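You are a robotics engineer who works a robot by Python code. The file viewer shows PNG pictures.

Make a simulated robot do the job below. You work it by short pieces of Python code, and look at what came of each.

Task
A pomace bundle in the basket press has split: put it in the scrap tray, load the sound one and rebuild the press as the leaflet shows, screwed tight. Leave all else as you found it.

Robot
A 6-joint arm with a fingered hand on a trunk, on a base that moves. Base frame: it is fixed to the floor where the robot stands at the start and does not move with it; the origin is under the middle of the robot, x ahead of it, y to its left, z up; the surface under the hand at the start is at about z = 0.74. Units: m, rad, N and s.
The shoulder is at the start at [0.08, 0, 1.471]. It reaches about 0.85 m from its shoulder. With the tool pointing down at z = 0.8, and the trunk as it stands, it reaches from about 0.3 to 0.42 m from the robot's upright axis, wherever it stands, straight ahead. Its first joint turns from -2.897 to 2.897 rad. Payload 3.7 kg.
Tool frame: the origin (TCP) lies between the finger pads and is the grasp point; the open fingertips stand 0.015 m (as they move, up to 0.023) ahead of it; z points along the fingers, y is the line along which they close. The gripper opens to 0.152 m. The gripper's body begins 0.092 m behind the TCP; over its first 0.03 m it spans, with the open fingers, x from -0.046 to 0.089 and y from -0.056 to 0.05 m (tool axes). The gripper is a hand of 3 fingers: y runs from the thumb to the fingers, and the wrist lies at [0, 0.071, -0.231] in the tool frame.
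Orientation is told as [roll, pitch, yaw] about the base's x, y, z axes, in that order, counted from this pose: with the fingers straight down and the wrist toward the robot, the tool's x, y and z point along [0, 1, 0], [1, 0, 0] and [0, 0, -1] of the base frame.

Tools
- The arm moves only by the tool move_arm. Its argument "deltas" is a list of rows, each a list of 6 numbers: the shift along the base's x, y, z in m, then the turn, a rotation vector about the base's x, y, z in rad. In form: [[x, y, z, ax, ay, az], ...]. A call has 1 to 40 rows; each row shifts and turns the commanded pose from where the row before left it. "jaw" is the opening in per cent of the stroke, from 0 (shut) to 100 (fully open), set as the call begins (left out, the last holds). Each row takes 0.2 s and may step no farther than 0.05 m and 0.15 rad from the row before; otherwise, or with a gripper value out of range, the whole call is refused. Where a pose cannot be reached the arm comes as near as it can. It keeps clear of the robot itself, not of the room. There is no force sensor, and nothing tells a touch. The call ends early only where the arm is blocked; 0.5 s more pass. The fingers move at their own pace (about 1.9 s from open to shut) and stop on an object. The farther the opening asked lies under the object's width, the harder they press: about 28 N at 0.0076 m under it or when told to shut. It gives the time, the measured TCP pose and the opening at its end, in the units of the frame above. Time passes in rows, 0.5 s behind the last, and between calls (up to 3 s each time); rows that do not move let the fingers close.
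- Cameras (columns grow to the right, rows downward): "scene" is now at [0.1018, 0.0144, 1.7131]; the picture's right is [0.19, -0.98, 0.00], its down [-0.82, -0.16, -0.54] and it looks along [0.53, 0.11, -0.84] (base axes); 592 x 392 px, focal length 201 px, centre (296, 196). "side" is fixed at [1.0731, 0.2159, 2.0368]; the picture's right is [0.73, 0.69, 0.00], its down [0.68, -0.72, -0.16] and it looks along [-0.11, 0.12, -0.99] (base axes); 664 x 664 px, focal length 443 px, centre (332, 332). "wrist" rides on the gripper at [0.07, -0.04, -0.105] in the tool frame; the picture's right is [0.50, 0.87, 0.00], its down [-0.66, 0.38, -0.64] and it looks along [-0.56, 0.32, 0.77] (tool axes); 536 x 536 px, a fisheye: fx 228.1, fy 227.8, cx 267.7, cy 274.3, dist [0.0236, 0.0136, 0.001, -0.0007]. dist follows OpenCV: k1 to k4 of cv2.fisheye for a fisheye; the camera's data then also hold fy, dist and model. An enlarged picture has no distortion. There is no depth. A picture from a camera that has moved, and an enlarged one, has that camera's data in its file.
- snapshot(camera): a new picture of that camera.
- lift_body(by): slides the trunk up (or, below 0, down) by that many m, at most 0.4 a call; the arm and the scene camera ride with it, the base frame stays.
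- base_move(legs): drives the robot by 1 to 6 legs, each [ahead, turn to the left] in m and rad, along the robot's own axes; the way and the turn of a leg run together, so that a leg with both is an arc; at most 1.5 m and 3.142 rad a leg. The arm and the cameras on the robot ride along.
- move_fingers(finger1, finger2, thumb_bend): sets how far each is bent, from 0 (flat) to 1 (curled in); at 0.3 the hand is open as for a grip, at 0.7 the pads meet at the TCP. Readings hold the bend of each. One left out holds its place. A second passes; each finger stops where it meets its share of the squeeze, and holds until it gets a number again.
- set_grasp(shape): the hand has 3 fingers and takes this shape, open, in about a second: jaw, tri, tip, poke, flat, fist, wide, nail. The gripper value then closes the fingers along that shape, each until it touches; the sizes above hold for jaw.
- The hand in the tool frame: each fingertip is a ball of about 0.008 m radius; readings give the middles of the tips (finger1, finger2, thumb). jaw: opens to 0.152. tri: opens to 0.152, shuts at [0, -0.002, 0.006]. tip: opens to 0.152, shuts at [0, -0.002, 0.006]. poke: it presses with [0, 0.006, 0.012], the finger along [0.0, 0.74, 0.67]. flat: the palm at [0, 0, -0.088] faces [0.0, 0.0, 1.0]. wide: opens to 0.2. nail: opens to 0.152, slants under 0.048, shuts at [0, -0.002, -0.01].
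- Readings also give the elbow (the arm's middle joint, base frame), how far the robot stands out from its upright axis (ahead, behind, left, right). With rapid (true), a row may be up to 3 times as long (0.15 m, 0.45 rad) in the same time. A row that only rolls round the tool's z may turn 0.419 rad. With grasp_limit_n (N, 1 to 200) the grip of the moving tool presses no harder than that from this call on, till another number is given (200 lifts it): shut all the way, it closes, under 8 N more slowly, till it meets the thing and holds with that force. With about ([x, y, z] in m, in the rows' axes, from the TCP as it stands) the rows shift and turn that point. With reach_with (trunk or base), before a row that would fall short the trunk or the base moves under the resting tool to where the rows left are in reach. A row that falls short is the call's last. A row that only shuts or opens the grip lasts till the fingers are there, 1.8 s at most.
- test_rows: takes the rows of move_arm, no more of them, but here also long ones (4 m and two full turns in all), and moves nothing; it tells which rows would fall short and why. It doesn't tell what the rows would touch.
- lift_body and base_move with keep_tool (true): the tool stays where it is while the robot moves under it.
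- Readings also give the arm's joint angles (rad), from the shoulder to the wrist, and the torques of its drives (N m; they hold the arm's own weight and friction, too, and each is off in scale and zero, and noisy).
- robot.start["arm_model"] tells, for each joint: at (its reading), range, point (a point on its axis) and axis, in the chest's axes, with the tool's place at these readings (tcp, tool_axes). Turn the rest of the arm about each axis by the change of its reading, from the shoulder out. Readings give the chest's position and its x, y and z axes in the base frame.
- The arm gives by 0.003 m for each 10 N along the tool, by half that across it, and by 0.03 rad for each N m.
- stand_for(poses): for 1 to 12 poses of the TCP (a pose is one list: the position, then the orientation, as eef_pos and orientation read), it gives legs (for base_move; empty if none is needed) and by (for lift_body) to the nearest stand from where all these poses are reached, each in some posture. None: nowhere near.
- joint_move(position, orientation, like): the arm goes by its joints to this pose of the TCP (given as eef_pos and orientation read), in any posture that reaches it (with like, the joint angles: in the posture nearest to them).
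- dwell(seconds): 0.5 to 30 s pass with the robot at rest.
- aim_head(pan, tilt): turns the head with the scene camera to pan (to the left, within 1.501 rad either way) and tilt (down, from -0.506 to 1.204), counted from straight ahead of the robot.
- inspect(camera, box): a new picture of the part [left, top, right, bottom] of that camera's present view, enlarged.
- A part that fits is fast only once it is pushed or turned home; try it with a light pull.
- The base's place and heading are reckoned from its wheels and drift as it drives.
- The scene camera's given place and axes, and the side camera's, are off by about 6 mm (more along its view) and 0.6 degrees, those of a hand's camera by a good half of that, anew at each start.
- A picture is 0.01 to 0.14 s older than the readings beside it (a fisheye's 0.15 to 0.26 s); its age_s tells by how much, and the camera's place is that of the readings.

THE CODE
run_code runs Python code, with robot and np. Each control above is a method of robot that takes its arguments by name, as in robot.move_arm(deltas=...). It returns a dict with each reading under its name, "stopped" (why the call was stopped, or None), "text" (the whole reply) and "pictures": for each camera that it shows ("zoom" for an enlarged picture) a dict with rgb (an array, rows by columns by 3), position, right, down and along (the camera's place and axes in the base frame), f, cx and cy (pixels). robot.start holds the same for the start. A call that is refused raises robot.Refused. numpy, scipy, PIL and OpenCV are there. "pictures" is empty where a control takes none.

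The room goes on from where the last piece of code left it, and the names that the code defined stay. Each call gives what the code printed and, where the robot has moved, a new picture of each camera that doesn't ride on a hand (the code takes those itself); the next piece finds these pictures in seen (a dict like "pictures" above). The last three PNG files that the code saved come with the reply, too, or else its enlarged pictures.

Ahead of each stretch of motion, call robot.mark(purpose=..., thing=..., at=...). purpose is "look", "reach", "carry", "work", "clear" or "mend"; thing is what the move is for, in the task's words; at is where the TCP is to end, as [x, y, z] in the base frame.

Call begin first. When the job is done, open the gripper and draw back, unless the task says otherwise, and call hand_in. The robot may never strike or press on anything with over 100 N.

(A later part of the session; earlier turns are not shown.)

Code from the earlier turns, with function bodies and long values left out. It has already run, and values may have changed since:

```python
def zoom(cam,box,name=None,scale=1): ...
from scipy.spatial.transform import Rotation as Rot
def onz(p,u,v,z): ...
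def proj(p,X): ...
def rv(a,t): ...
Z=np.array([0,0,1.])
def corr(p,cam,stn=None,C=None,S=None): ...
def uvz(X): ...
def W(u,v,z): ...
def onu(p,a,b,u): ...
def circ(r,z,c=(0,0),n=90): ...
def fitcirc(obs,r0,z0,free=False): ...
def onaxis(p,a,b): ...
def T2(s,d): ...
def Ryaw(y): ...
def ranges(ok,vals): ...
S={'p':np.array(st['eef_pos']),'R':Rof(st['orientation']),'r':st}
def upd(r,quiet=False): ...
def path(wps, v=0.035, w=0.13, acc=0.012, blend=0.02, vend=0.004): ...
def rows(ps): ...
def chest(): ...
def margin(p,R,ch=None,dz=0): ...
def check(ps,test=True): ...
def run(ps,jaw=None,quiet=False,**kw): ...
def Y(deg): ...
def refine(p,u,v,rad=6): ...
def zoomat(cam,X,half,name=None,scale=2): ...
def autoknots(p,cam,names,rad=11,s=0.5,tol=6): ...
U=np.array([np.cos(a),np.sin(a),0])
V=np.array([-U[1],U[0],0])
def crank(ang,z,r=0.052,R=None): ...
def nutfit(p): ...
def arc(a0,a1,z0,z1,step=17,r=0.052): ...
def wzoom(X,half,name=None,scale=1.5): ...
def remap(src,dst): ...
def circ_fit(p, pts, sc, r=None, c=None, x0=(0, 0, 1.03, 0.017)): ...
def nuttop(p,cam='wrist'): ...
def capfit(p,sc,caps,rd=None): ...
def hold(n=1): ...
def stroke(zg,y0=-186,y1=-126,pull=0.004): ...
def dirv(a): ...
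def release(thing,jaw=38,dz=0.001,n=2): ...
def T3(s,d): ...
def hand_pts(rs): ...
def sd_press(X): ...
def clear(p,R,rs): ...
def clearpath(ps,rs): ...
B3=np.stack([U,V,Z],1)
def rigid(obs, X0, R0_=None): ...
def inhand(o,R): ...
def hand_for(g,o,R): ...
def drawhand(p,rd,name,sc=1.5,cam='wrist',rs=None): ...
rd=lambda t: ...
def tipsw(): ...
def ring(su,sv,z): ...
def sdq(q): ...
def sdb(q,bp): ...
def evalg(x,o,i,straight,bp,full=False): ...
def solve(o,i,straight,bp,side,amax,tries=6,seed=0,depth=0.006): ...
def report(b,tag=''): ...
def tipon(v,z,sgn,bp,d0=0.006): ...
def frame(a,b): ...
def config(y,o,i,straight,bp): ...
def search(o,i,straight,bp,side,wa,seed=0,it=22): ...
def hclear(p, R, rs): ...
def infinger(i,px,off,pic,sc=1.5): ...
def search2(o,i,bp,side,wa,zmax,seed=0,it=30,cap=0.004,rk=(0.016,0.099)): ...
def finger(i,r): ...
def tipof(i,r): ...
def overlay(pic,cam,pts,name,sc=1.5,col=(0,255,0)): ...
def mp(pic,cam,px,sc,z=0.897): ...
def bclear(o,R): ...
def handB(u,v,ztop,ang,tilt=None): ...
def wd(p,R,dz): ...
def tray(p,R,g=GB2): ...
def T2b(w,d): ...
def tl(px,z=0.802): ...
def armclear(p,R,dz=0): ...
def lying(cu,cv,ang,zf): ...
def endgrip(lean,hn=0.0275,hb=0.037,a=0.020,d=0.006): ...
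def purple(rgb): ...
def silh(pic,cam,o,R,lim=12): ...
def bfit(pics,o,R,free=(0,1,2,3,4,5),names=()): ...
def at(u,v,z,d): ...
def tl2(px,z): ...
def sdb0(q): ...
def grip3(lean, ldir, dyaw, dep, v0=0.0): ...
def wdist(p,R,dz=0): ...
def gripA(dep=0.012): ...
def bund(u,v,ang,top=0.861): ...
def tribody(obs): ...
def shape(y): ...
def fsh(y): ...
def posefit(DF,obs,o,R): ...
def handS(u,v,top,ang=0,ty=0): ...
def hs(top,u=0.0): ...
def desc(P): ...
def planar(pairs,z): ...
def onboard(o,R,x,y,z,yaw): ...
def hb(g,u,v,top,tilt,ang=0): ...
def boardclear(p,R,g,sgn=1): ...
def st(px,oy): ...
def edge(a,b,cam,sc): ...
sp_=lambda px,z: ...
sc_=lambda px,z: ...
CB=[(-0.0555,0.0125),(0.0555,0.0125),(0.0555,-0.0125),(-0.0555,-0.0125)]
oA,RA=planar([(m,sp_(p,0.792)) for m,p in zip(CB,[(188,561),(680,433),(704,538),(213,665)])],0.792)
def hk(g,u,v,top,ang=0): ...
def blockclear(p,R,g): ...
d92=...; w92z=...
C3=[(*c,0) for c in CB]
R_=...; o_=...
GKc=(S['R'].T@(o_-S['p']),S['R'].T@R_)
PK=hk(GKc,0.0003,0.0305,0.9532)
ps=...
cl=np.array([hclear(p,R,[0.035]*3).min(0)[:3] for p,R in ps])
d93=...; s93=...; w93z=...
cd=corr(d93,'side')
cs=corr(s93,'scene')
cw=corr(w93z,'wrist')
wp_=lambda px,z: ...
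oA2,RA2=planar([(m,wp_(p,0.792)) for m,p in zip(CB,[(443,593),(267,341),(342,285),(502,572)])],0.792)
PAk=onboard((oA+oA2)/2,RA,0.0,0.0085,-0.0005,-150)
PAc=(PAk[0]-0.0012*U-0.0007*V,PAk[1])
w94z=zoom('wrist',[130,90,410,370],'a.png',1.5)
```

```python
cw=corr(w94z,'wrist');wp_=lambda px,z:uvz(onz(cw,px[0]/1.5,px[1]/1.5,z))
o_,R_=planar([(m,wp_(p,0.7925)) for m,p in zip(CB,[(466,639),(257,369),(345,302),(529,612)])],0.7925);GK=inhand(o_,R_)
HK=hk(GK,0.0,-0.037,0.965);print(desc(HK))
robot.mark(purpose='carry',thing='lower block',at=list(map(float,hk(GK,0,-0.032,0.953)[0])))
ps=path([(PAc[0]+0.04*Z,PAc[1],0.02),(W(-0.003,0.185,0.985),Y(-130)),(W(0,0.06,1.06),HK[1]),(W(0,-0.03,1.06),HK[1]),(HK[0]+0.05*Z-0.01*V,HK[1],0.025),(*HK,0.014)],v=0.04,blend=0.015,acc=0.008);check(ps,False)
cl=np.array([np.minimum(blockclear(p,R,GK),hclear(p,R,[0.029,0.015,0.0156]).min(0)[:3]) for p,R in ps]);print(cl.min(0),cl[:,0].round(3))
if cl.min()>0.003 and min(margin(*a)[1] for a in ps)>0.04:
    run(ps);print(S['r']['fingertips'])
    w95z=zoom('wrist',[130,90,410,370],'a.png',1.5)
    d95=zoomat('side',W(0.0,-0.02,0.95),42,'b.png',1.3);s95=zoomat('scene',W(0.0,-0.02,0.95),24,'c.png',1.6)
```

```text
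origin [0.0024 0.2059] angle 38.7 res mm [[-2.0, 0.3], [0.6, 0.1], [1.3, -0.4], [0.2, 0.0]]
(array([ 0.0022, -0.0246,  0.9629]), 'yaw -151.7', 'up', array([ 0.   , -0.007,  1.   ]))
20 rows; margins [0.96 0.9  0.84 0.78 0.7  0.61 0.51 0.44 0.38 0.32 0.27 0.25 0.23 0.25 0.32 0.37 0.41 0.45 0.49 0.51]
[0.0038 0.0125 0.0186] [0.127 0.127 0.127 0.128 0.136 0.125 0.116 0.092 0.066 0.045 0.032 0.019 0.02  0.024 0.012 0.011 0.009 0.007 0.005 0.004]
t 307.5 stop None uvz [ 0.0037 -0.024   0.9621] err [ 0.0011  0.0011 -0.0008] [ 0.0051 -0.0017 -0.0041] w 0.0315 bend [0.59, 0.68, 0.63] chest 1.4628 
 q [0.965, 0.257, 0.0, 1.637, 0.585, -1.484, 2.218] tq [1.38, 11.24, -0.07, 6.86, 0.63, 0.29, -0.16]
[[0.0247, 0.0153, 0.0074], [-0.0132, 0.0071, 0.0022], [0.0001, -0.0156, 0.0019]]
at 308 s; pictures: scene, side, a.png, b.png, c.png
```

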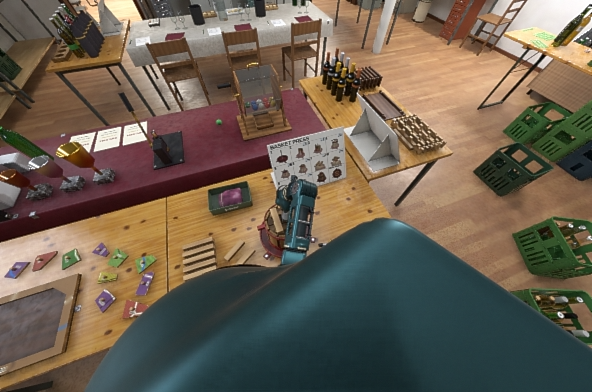

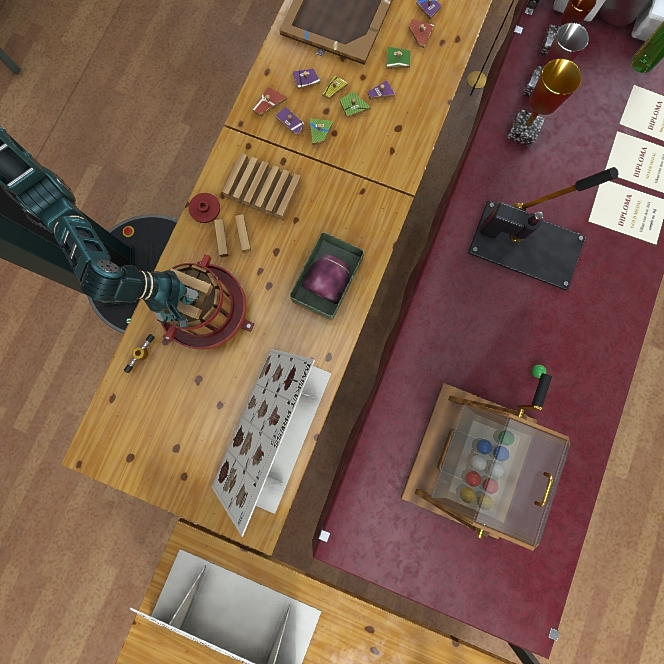

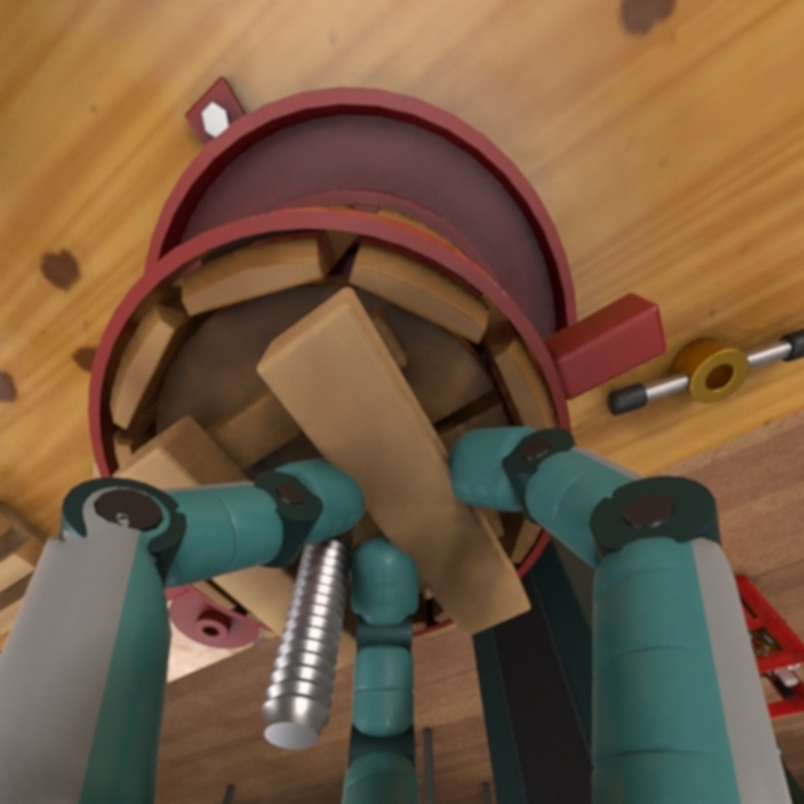

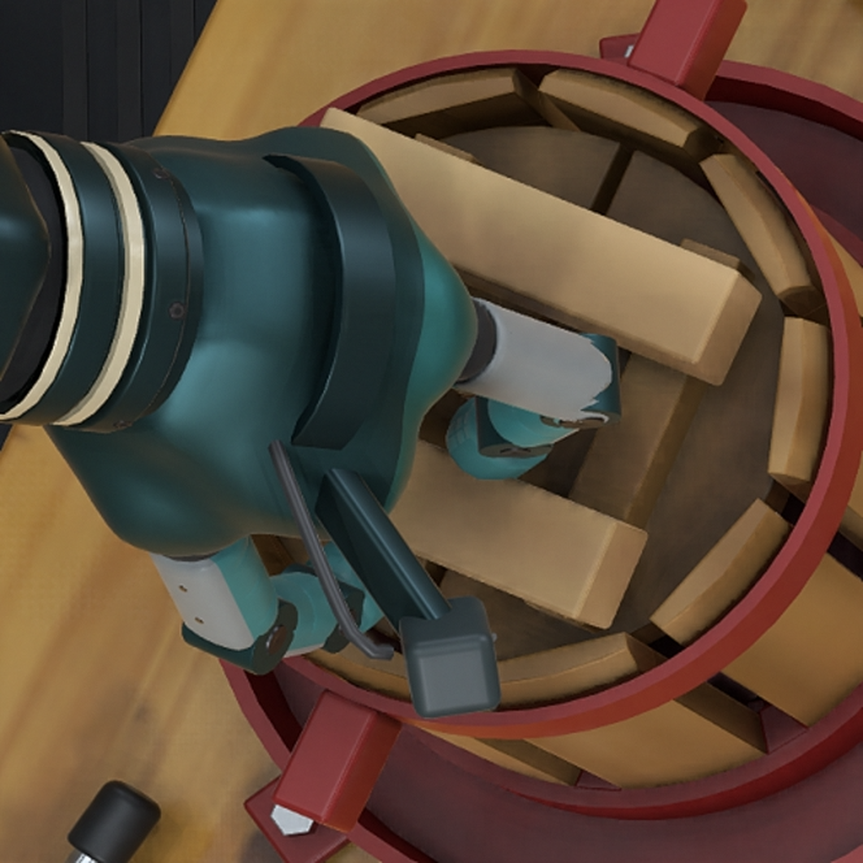

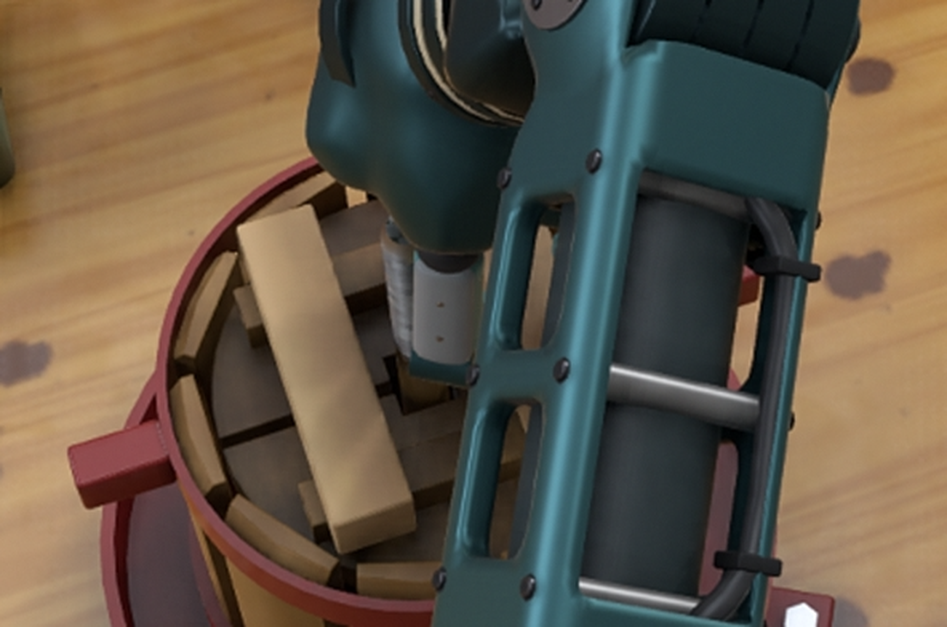

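```python
cw=corr(w95z,'wrist');cd=corr(d95,'side')
o_,R_=rigid([(cw,1.5,C3[0],(469,637)),(cw,1.5,C3[1],(257,369)),(cw,1.5,C3[2],(346,302)),(cw,1.5,C3[3],(532,609)),(cd,1.3,C3[1],(618,520)),(cd,1.3,C3[2],(580,616)),(cd,1.3,(0.0555,0.0125,-0.024),(649,532)),(cd,1.3,(0.0555,-0.0125,-0.024),(611,630))],W(0,-0.037,0.965))
GKc=(S['R'].T@(o_-S['p']),S['R'].T@R_)
PK=hk(GKc,0.0003,-0.032,0.9532);e_=S['pm']-S['p'];print(desc(PK),hclear(PK[0]+e_,PK[1],[0.029,0.015,0.0156]).min(1).round(4),hclear(PK[0]+e_,PK[1],[0.033]*3).min(1).round(4))
dK2=zoomat('side',W(-0.02,0.235,0.77),32,'a.png',1.3);sK2=zoomat('scene',W(-0.02,0.235,0.77),17,'b.png',1.6)
```

```text
origin [ 0.0036 -0.0372  0.9644] euler uvz [ 3.9856 -0.3098  0.2311] res mm 0.7
(array([-0.0011, -0.0195,  0.9508]), 'yaw -152.0', 'up', array([0.006, 0.063, 0.998])) [0.0218 0.0007 0.0025 0.0182] [0.0189 0.0117 0.0137 0.0182]
at 308 s; pictures: a.png, b.png
```

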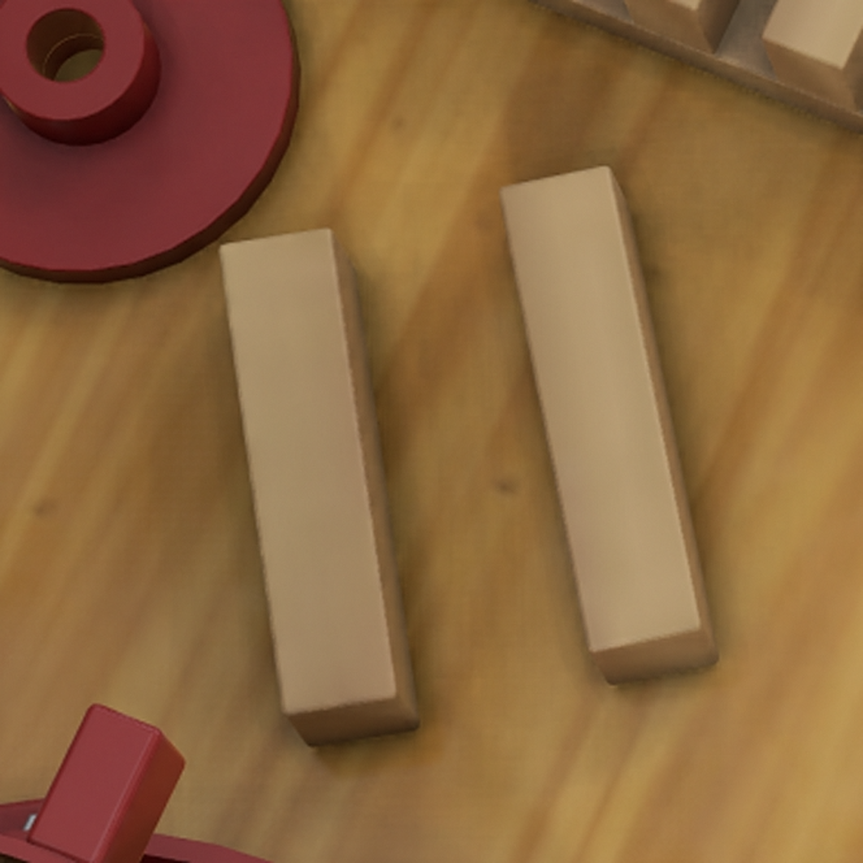

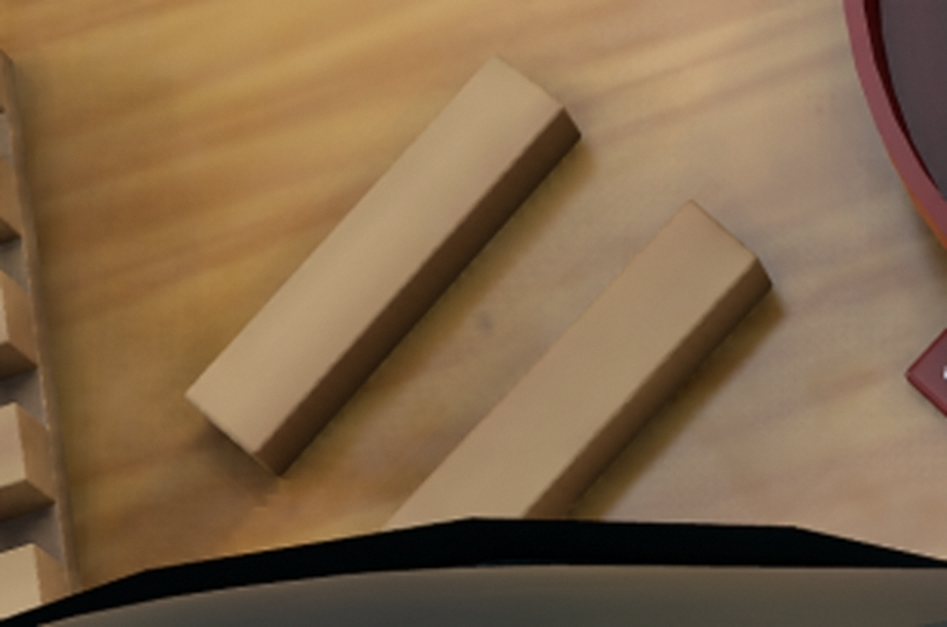

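```python
PK=hk(GKc,0.0003,-0.0325,0.9532)
run(path([(PK[0]+0.005*Z,PK[1],0.006),(*PK,0.003)],v=0.008,w=0.06,blend=0.002,vend=0.002,acc=0.004))
release('lower block',jaw=33,dz=0.0,n=2)
cd=corr(dK2,'side');cs=corr(sK2,'scene');sp_=lambda px,z:uvz(onz(cd,px[0]/1.3,px[1]/1.3,z));sc_=lambda px,z:uvz(onz(cs,px[0]/1.6,px[1]/1.6,z))
oU1,RU1=planar([(m,sp_(p,0.768)) for m,p in zip(CB,[(283,714),(219,245),(331,229),(397,697)])],0.768)
oU2,RU2=planar([(m,sp_(p,0.768)) for m,p in zip(CB,[(590,652),(500,188),(609,166),(701,629)])],0.768)
planar([(m,sc_(p,0.768)) for m,p in zip(CB,[(563,108),(254,456),(185,397),(497,55)])],0.768)
PU=onboard(oU1,RU1,0.0,-0.008,-0.003,-210);print(desc(PU))
robot.mark(purpose='reach',thing='upper block',at=list(map(float,PU[0])))
ps=path([(S['p']+0.06*Z-0.006*V,S['R'],0.025),(W(-0.012,-0.015,1.048),Y(-148)),(W(-0.04,0.1,1.025),Y(-135)),(W(-0.04,0.21,0.92),Y(-108)),(PU[0]+0.05*Z,PU[1]),(PU[0]+0.024*Z,PU[1],0.015)],v=0.042,blend=0.015);check(ps,False)
cl=np.array([hclear(p,R,[0.034]*3).min(0)[:3] for p,R in ps]);print(cl.round(3).T,min(armclear(p,R)['cl'].min() for p,R in ps))
if cl[1:].min()>0.003 and min(margin(*a)[1] for a in ps)>0.04:
    run(ps,jaw=32)
    w96z=zoom('wrist',[130,90,410,370],'a.png',1.5)
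    d96=zoomat('side',W(0,0,0.92),42,'b.png',1.3);s96=zoomat('scene',W(0,0,0.92),24,'c.png',1.6)
```

```text
t 308.6 stop None uvz [-0.     -0.0203  0.9526] err [0.0011 0.0002 0.0018] [ 0.0067 -0.0006 -0.0031] w 0.0314 bend [0.59, 0.68, 0.63] chest 1.4629 
 q [0.92, 0.22, 0.0, 1.656, 0.51, -1.433, 2.217] tq [0.34, 9.43, -0.25, 6.48, 0.26, 0.03, -0.13]
origin [-0.0446  0.2176] angle 121.5 res mm [[-0.1, 0.2], [0.6, 0.3], [0.1, -0.2], [-0.5, -0.3]]
origin [0.0104 0.2554] angle 124.2 res mm [[-0.4, 0.1], [0.5, 0.0], [0.3, -0.0], [-0.4, -0.1]]
origin [0.0076 0.2554] angle 124.2 res mm [[-0.1, -0.3], [0.4, 0.0], [0.3, 0.0], [-0.5, 0.2]]
(array([-0.0378,  0.2218,  0.765 ]), 'yaw -88.5', 'up', array([-0., -0.,  1.]))
17 rows; margins [0.54 0.47 0.39 0.28 0.22 0.22 0.24 0.28 0.35 0.41 0.47 0.53 0.57 0.61 0.65 0.7  0.73]
[[0.013 0.014 0.014 0.008 0.019 0.011 0.033 0.054 0.073 0.103 0.136 0.143 0.132 0.13  0.13  0.131 0.131]
 [0.026 0.045 0.067 0.093 0.104 0.094 0.088 0.069 0.05  0.056 0.073 0.08  0.089 0.09  0.087 0.078 0.073]
 [0.035 0.052 0.074 0.099 0.11  0.098 0.091 0.073 0.048 0.031 0.04  0.045 0.052 0.056 0.056 0.056 0.05 ]] 0.055
t 313.6 stop None uvz [-0.0364  0.2211  0.789 ] err [ 0.0015 -0.0001  0.    ] [ 0.0018  0.0084 -0.0003] w 0.0495 bend [0.57, 0.58, 0.57] chest 1.4628 
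 q [0.386, 0.276, 0.0, 0.934, 0.74, -1.274, 1.367] tq [1.32, 10.59, -0.16, 5.79, 0.75, -0.17, -0.16]
at 314 s; pictures: scene, side, a.png, b.png, c.png
```

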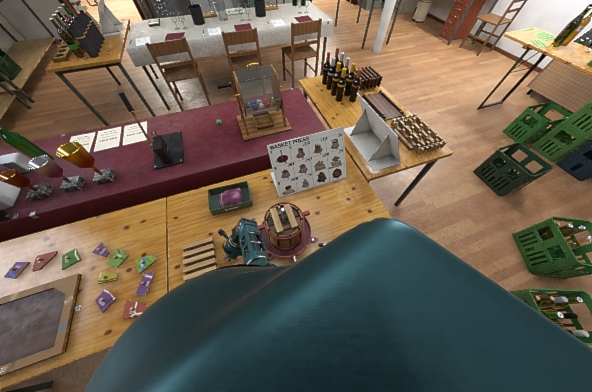

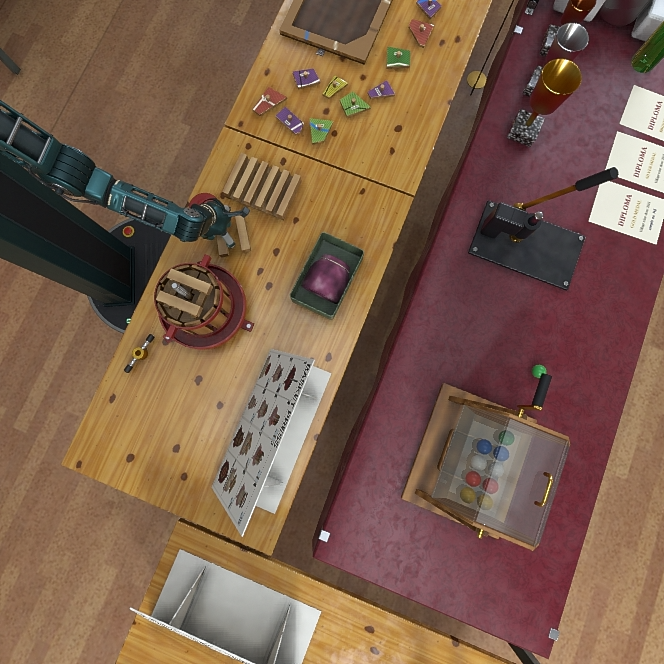

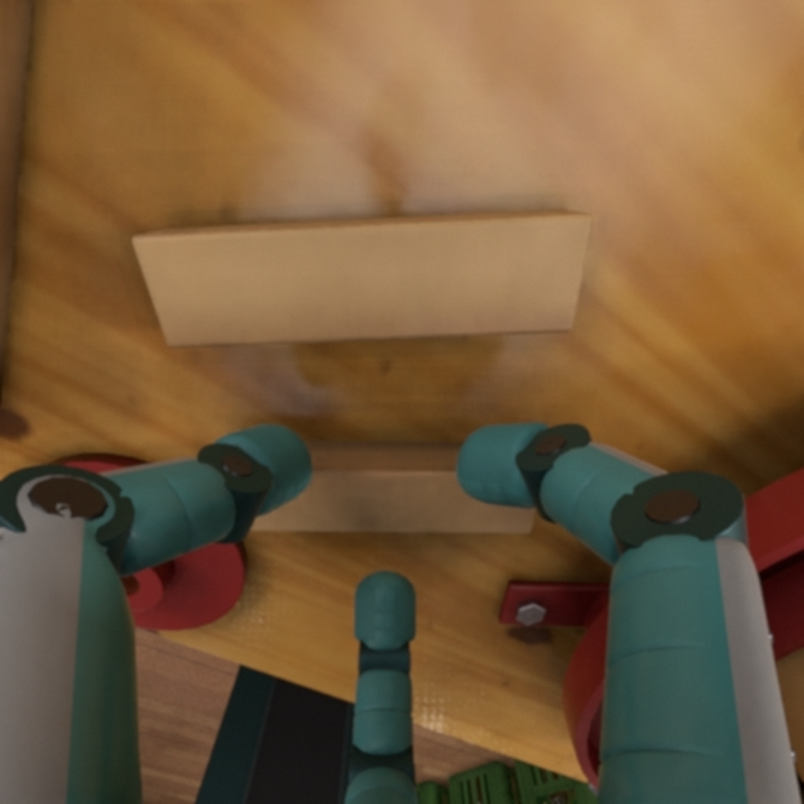

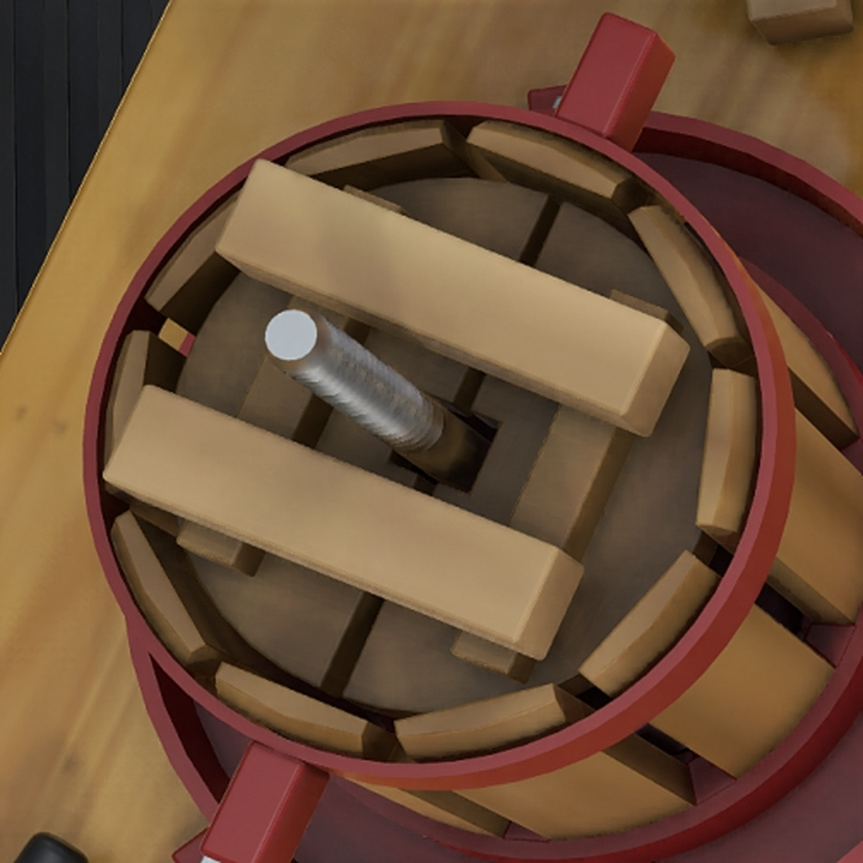

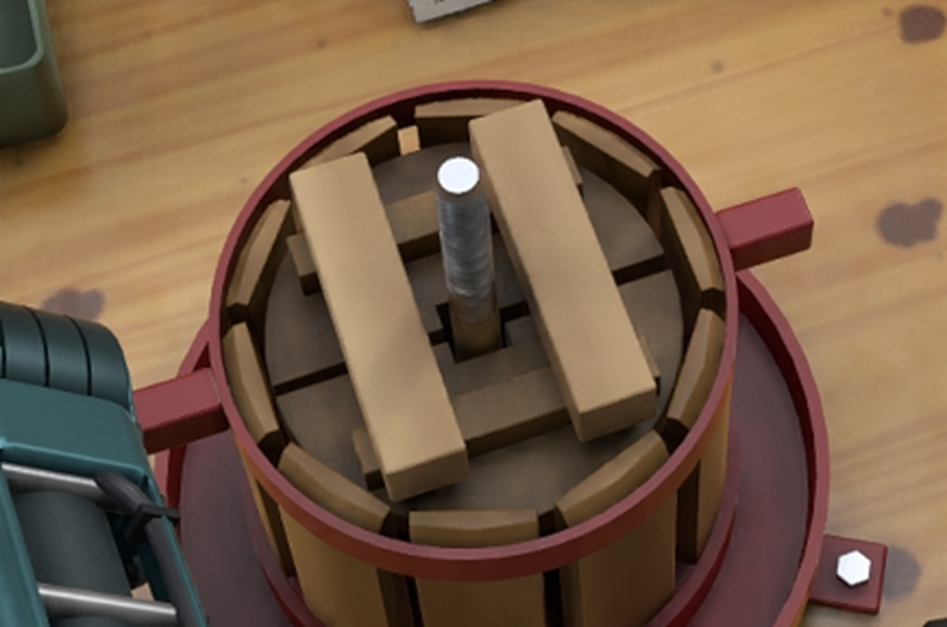

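```python
cd=corr(d96,'side');cs=corr(s96,'scene')
rigid([(cd,1.3,C3[0],(147,383)),(cd,1.3,C3[1],(561,550)),(cd,1.3,C3[2],(515,648)),(cd,1.3,C3[3],(102,478)),(cs,1.6,C3[0],(578,416)),(cs,1.6,C3[1],(468,121)),(cs,1.6,C3[2],(540,99)),(cs,1.6,C3[3],(656,388))],W(0,-0.03,0.953))
PUc=(PU[0]-0.0012*U-0.001*Z,PU[1])
run(path([(*PUc,0.011)],v=0.011,blend=0),quiet=True)
run(hold(4),jaw=0,grasp_limit_n=15);print(S['r']['fingertips']);print(tipsw())
w97z=zoom('wrist',[130,90,410,370],'a.png',1.5)
```

```text
origin [-0.0013 -0.03    0.9521] euler uvz [-0.4551  0.0133 -0.1189] res mm 1.5
t 316.2 stop None uvz [-0.0377  0.2223  0.7634] err [ 0.001   0.0009 -0.0006] [ 0.0012  0.0049 -0.0013] w 0.0333 bend [0.68, 0.59, 0.63] chest 1.4664 
 q [0.384, 0.347, 0.0, 0.695, 0.785, -1.15, 1.246] tq [0.89, 11.26, -0.09, 5.08, 0.55, -0.31, -0.12]
[[0.0134, 0.008, 0.0028], [-0.0253, 0.0133, 0.0063], [-0.0007, -0.0173, 0.0026]]
[[-0.0241  0.2146  0.7605]
 [-0.0626  0.2084  0.7572]
 [-0.0388  0.2396  0.7609]]
at 316 s; pictures: scene, side, a.png
```

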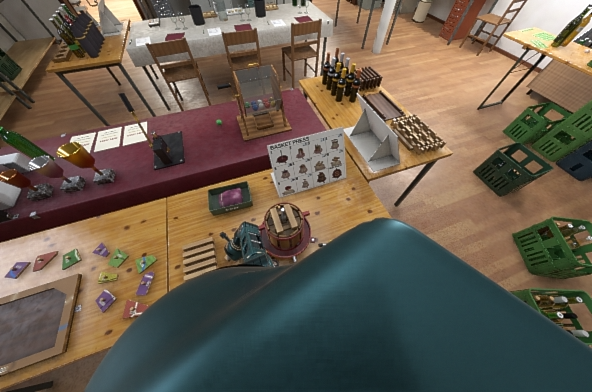

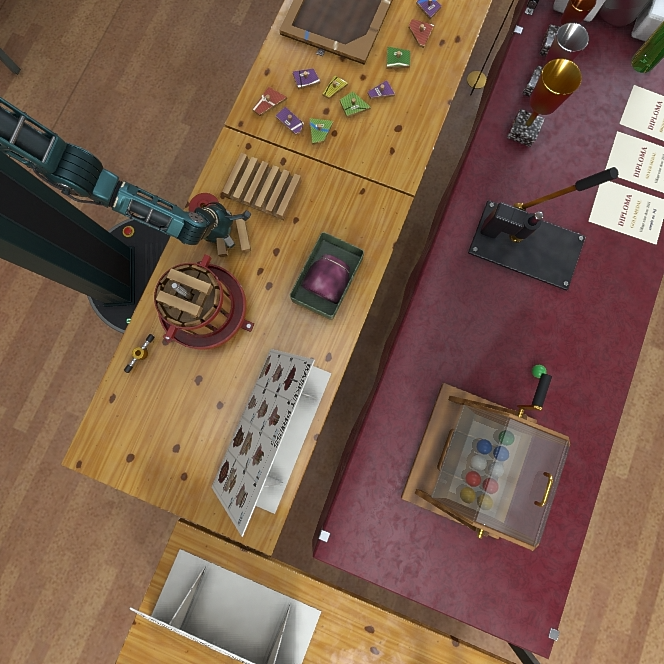

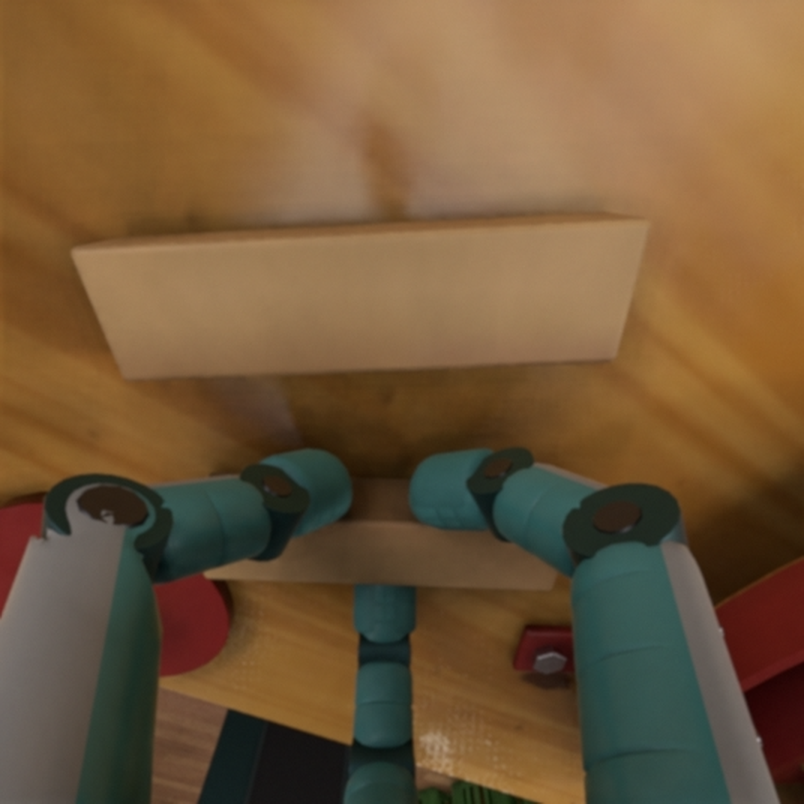

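```python
cw=corr(w97z,'wrist');wp_=lambda px,z:uvz(onz(cw,px[0]/1.5,px[1]/1.5,z))
o_,R_=planar([(CB[0],wp_((551,590),0.768)),(CB[1],wp_((204,578),0.768))],0.768);GK=inhand(o_,R_)
HK=hk(GK,-0.037,0.001,0.988,90);print(desc(HK))
robot.mark(purpose='carry',thing='upper block',at=list(map(float,hk(GK,-0.032,0.001,0.977,90)[0])))
ps=path([(PUc[0]+0.04*Z,PUc[1],0.02),(W(-0.055,0.19,0.97),Y(-112)),(HK[0]+0.015*Z+0.07*V-0.03*U,HK[1]),(HK[0]+0.007*Z+0.005*V-0.018*U,HK[1],0.02),(*HK,0.01)],v=0.04,blend=0.015,acc=0.008);check(ps,False)
cl=np.array([np.minimum(blockclear(p,R,GK),hclear(p,R,[0.0156,0.029,0.017]).min(0)[:3]) for p,R in ps]);print(cl.min(0),cl[:,0].round(3),[uvz(p)[1:].round(3).tolist() for p,R in ps[6:13]])
if cl.min()>0.003 and min(margin(*a)[1] for a in ps)>0.04:
    run(ps);print(S['r']['fingertips'])
    w98z=zoom('wrist',[130,90,410,370],'a.png',1.5)
    d98=zoomat('side',W(-0.02,0,0.97),42,'b.png',1.3);s98=zoomat('scene',W(-0.02,0,0.97),24,'c.png',1.6)
```

```text
origin [-0.044   0.2186] angle 119.7 res mm [[-0.6, 0.0], [0.6, -0.0]]
(array([-0.0297,  0.0011,  0.9834]), 'yaw -118.2', 'up', array([ 0.002, -0.005,  1.   ]))
18 rows; margins [0.77 0.74 0.68 0.62 0.55 0.48 0.42 0.34 0.27 0.2  0.15 0.12 0.1  0.09 0.08 0.09 0.11 0.12]
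[0.0086 0.0355 0.0371] [0.131 0.131 0.13  0.128 0.13  0.14  0.139 0.127 0.093 0.061 0.04  0.028 0.017 0.012 0.016 0.016 0.013 0.009] [[0.196, 0.936], [0.185, 0.969], [0.15, 0.98], [0.116, 0.988], [0.088, 0.994], [0.067, 0.997], [0.049, 0.996]]
t 320.2 stop None uvz [-0.0281  0.0008  0.9831] err [ 0.0016  0.0004 -0.0003] [0.0062 0.0104 0.0014] w 0.0335 bend [0.68, 0.59, 0.63] chest 1.4664 
 q [0.976, 0.274, 0.0, 1.684, 0.752, -1.89, 1.819] tq [0.94, 11.29, -0.09, 6.75, 0.71, 0.08, -0.19]
[[0.0132, 0.0083, 0.0015], [-0.0248, 0.0148, 0.0059], [0.0006, -0.017, 0.003]]
at 320 s; pictures: scene, side, a.png, b.png, c.png
```

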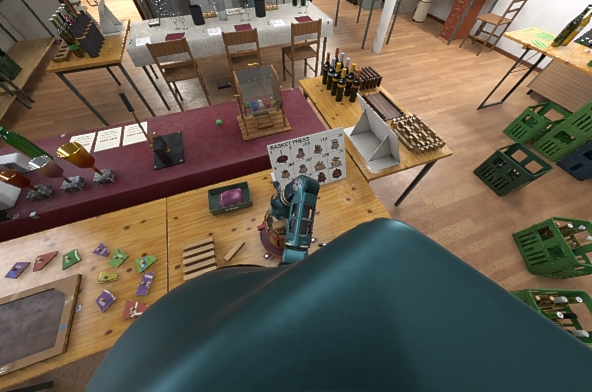

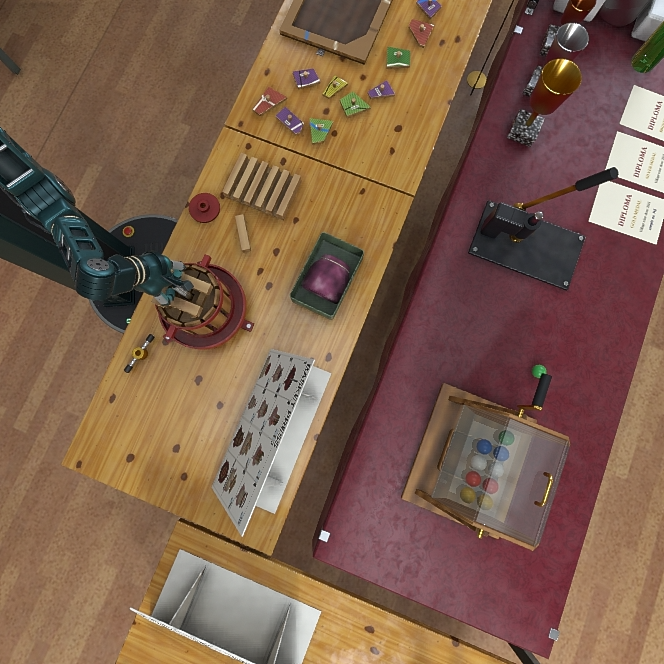

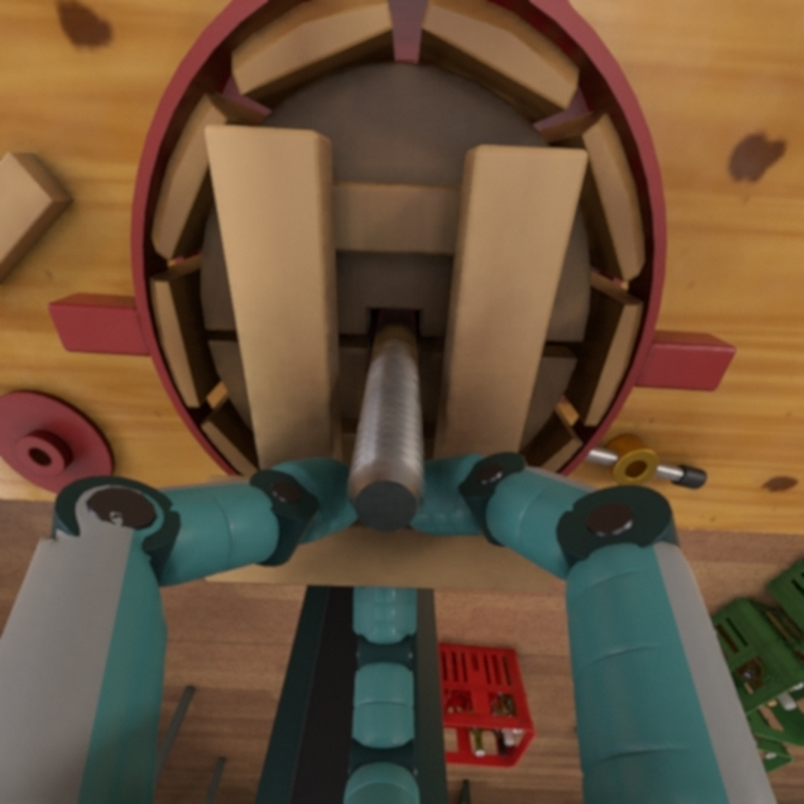

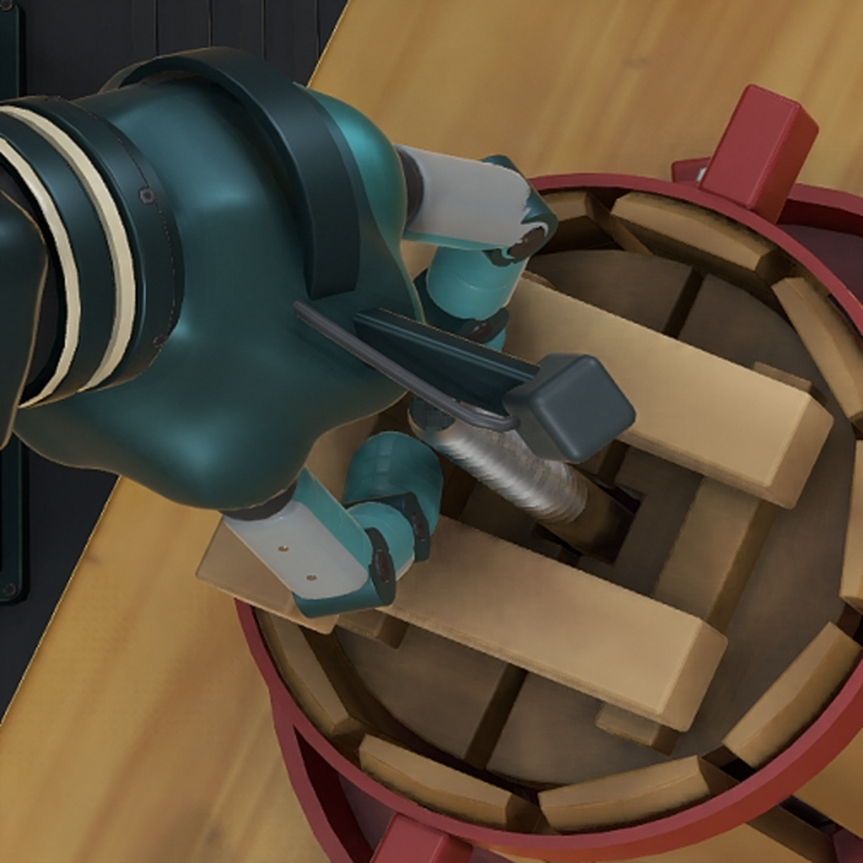

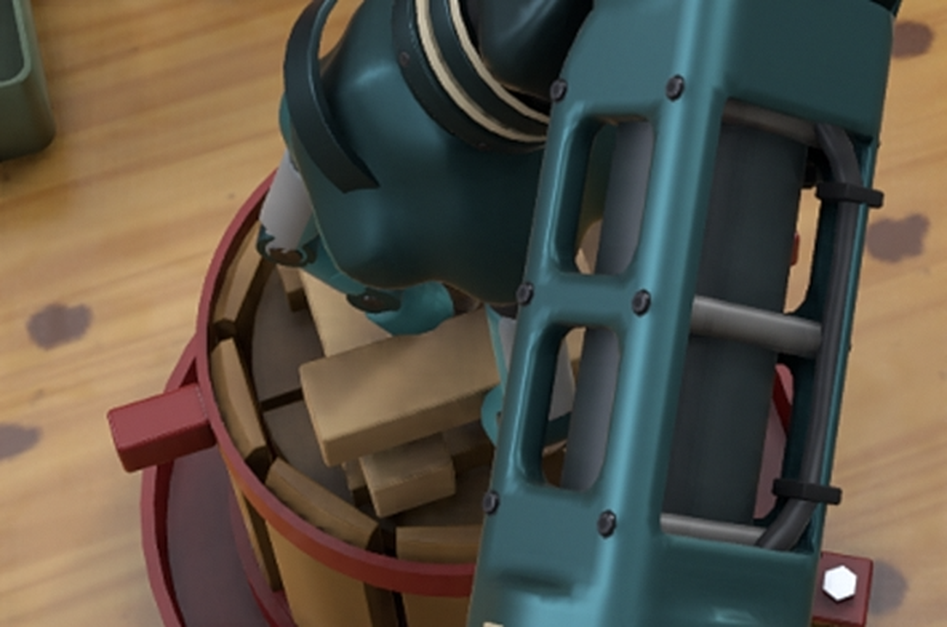

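```python
import inspect as _i
print(GK, S['p'], uvz(S['p']))
print(B3); print(C3); print(CB)
```

```text
(array([-0.0064,  0.0035, -0.0046]), array([[-0.473 , -0.881 , -0.004 ],
       [-0.881 ,  0.473 , -0.003 ],
       [ 0.0045,  0.0021, -1.    ]])) [0.5887 0.1476 0.9834] [-0.0297  0.0011  0.9834]
[[ 0.9278 -0.373   0.    ]
 [ 0.373   0.9278  0.    ]
 [ 0.      0.      1.    ]]
[(-0.0555, 0.0125, 0), (0.0555, 0.0125, 0), (0.0555, -0.0125, 0), (-0.0555, -0.0125, 0)]
[(-0.0555, 0.0125), (0.0555, 0.0125), (0.0555, -0.0125), (-0.0555, -0.0125)]
at 320 s; pictures: none, as the robot has not moved
```

```python
w99=zoom('wrist',[100,150,440,490],'w99.png',1.5)
d99=zoomat('side',W(-0.01,0,0.98),34,'d99.png',1.3)
s99=zoomat('scene',W(-0.02,0,0.98),26,'s99.png',1.6)
for p,cam in ((w99,'wrist'),(d99,'side'),(s99,'scene')):
    o=S['p']+S['R']@GK[0];R=S['R']@GK[1]
    sc={'wrist':1.5,'side':1.3,'scene':1.6}[cam]
    print(cam,[(proj(corr(p,cam),o+R@np.array(m)+[0,0,dz])[0]*sc).round() for dz in (0,-0.024) for m in C3])
```

```text
wrist [array([468., 418.]), array([323., 412.]), array([314., 385.]), array([478., 392.]), array([461., 398.]), array([332., 393.]), array([326., 367.]), array([469., 373.])]
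side [array([114., 605.]), array([359.,  90.]), array([475., 136.]), array([232., 652.]), array([164., 632.]), array([402., 127.]), array([516., 172.]), array([279., 678.])]
scene [array([655., 333.]), array([333., 439.]), array([312., 372.]), array([629., 270.]), array([654., 364.]), array([340., 468.]), array([319., 403.]), array([629., 302.])]
at 320 s; pictures: w99.png, d99.png, s99.png
```

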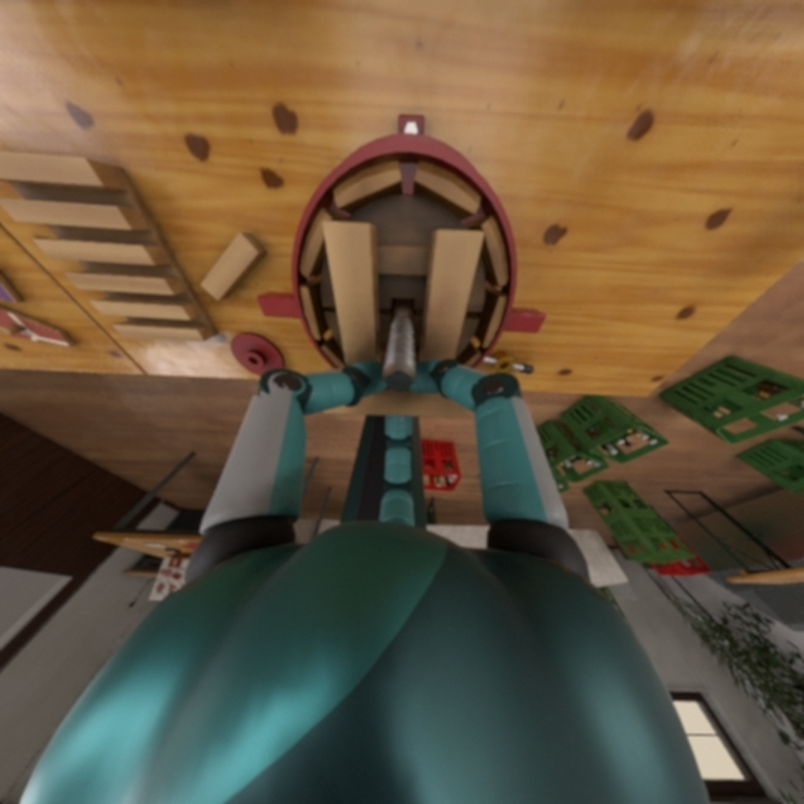

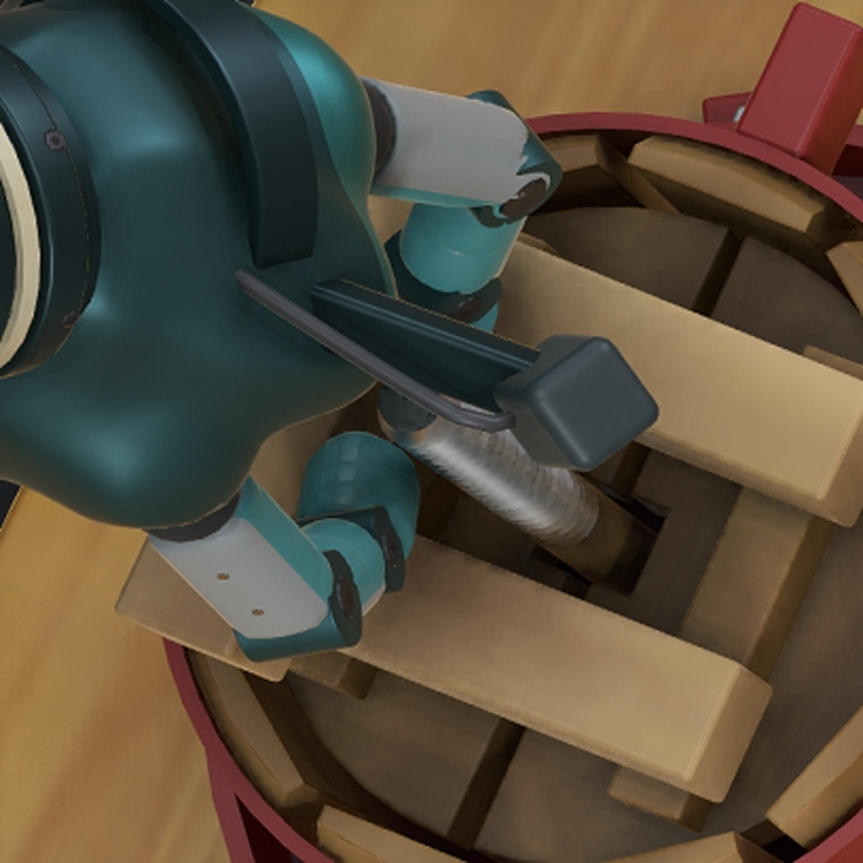

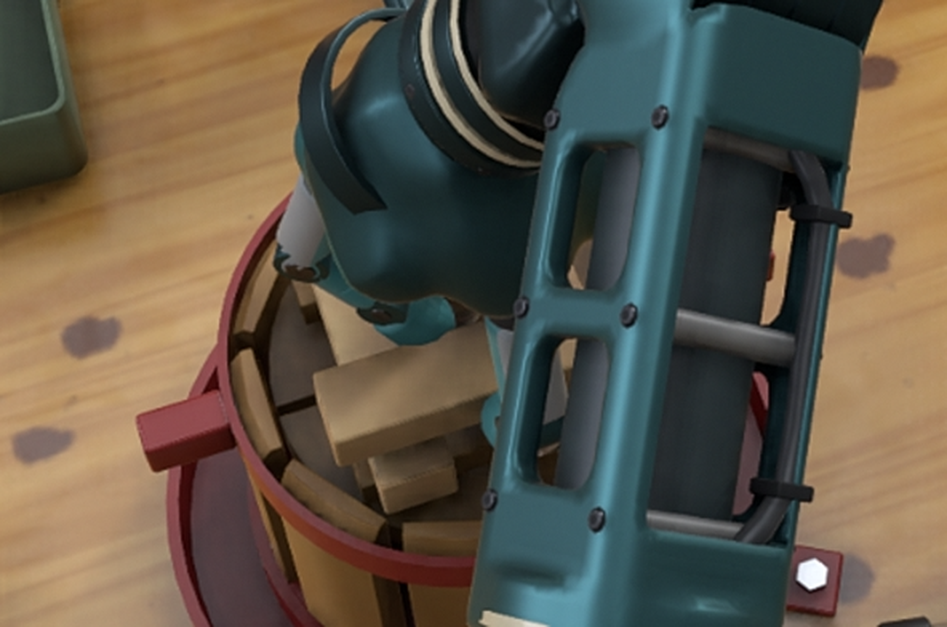

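```python
R90=rv(Z,np.radians(90))@B3
def dn(m,dz=-0.024): return (m[0],m[1],dz)
obs=[(corr(w98z,'wrist'),1.5,C3[1],(206,581)),(corr(w98z,'wrist'),1.5,C3[0],(551,591)),
(corr(d99,'side'),1.3,C3[0],(115,610)),(corr(d99,'side'),1.3,dn(C3[3]),(281,680)),
(corr(s99,'scene'),1.6,C3[2],(313,374)),(corr(s99,'scene'),1.6,C3[1],(333,438)),(corr(s99,'scene'),1.6,dn(C3[1]),(338,467))]
o,R=rigid(obs,S['p']+S['R']@GK[0],R90)
print(uvz(S['p']+S['R']@GK[0]),Rot.from_matrix(B3.T@S['R']@GK[1]).as_euler('xyz',degrees=True))
print(uvz(S['pm']),uvz(S['p']))
print(tipsw())
```

```text
origin [-0.0372  0.0007  0.9875] euler uvz [-0.5083 -1.1124 89.923 ] res mm 0.8
[-0.037  0.001  0.988] [ 0.  0. 90.]
[-0.0281  0.0008  0.9831] [-0.0297  0.0011  0.9834]
[[-0.0204 -0.0127  0.9813]
 [-0.057  -0.0004  0.9775]
 [-0.0196  0.0156  0.9802]]
at 320 s; pictures: none, as the robot has not moved
```

```python
p1,R1=hk(GK,-0.032,0.001,0.9772,90)
print(uvz(p1),hclear(p1,R1,[0.016,0.029,0.017])[:,:3].round(4),hclear(p1,R1,[0.034]*3)[:,:3].round(4))
robot.mark(purpose='carry',thing='upper block',at=list(map(float,p1)))
run(path([(p1+[0,0,0.003],R1,0.005),(p1-[0,0,0.0003],R1,0.002)],vend=0.002,blend=0.003))
print(uvz(S['pm']))
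s100=zoomat('scene',W(-0.02,0,0.98),26,'s100.png',1.6)
d100=zoomat('side',W(-0.01,0,0.98),34,'d100.png',1.3)
o=W(-0.032,0.001,0.9765)
for p,cam in ((d100,'side'),(s100,'scene')):
    sc={'wrist':1.5,'side':1.3,'scene':1.6}[cam]
    print(cam,[(proj(corr(p,cam),o+R90@np.array(m)+[0,0,dz])[0]*sc).round() for dz in (0,-0.024) for m in C3])
```

```text
[-0.0247  0.0011  0.9726] [[0.0045 0.0575 0.0671]
 [0.0377 0.0357 0.0432]
 [0.0071 0.055  0.065 ]
 [0.0421 0.1332 0.1387]] [[0.0126 0.0506 0.0602]
 [0.0427 0.0337 0.0406]
 [0.0162 0.0484 0.0576]
 [0.0421 0.1332 0.1387]]
t 321.2 stop None uvz [-0.0246  0.0011  0.974 ] err [ 0.     -0.      0.0017] [0.0068 0.0073 0.0014] w 0.0338 bend [0.68, 0.59, 0.63] chest 1.4657 
 q [0.967, 0.279, 0.0, 1.639, 0.744, -1.855, 1.796] tq [0.74, 9.5, -0.13, 5.57, 0.37, 0.11, -0.2]
[-0.0246  0.0011  0.974 ]
side [array([161., 627.]), array([403., 117.]), array([518., 162.]), array([278., 674.]), array([209., 654.]), array([445., 154.]), array([558., 198.]), array([323., 700.])]
scene [array([649., 334.]), array([333., 439.]), array([311., 373.]), array([624., 272.]), array([648., 365.]), array([339., 467.]), array([319., 403.]), array([623., 304.])]
at 321 s; pictures: scene, side, s100.png, d100.png
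```

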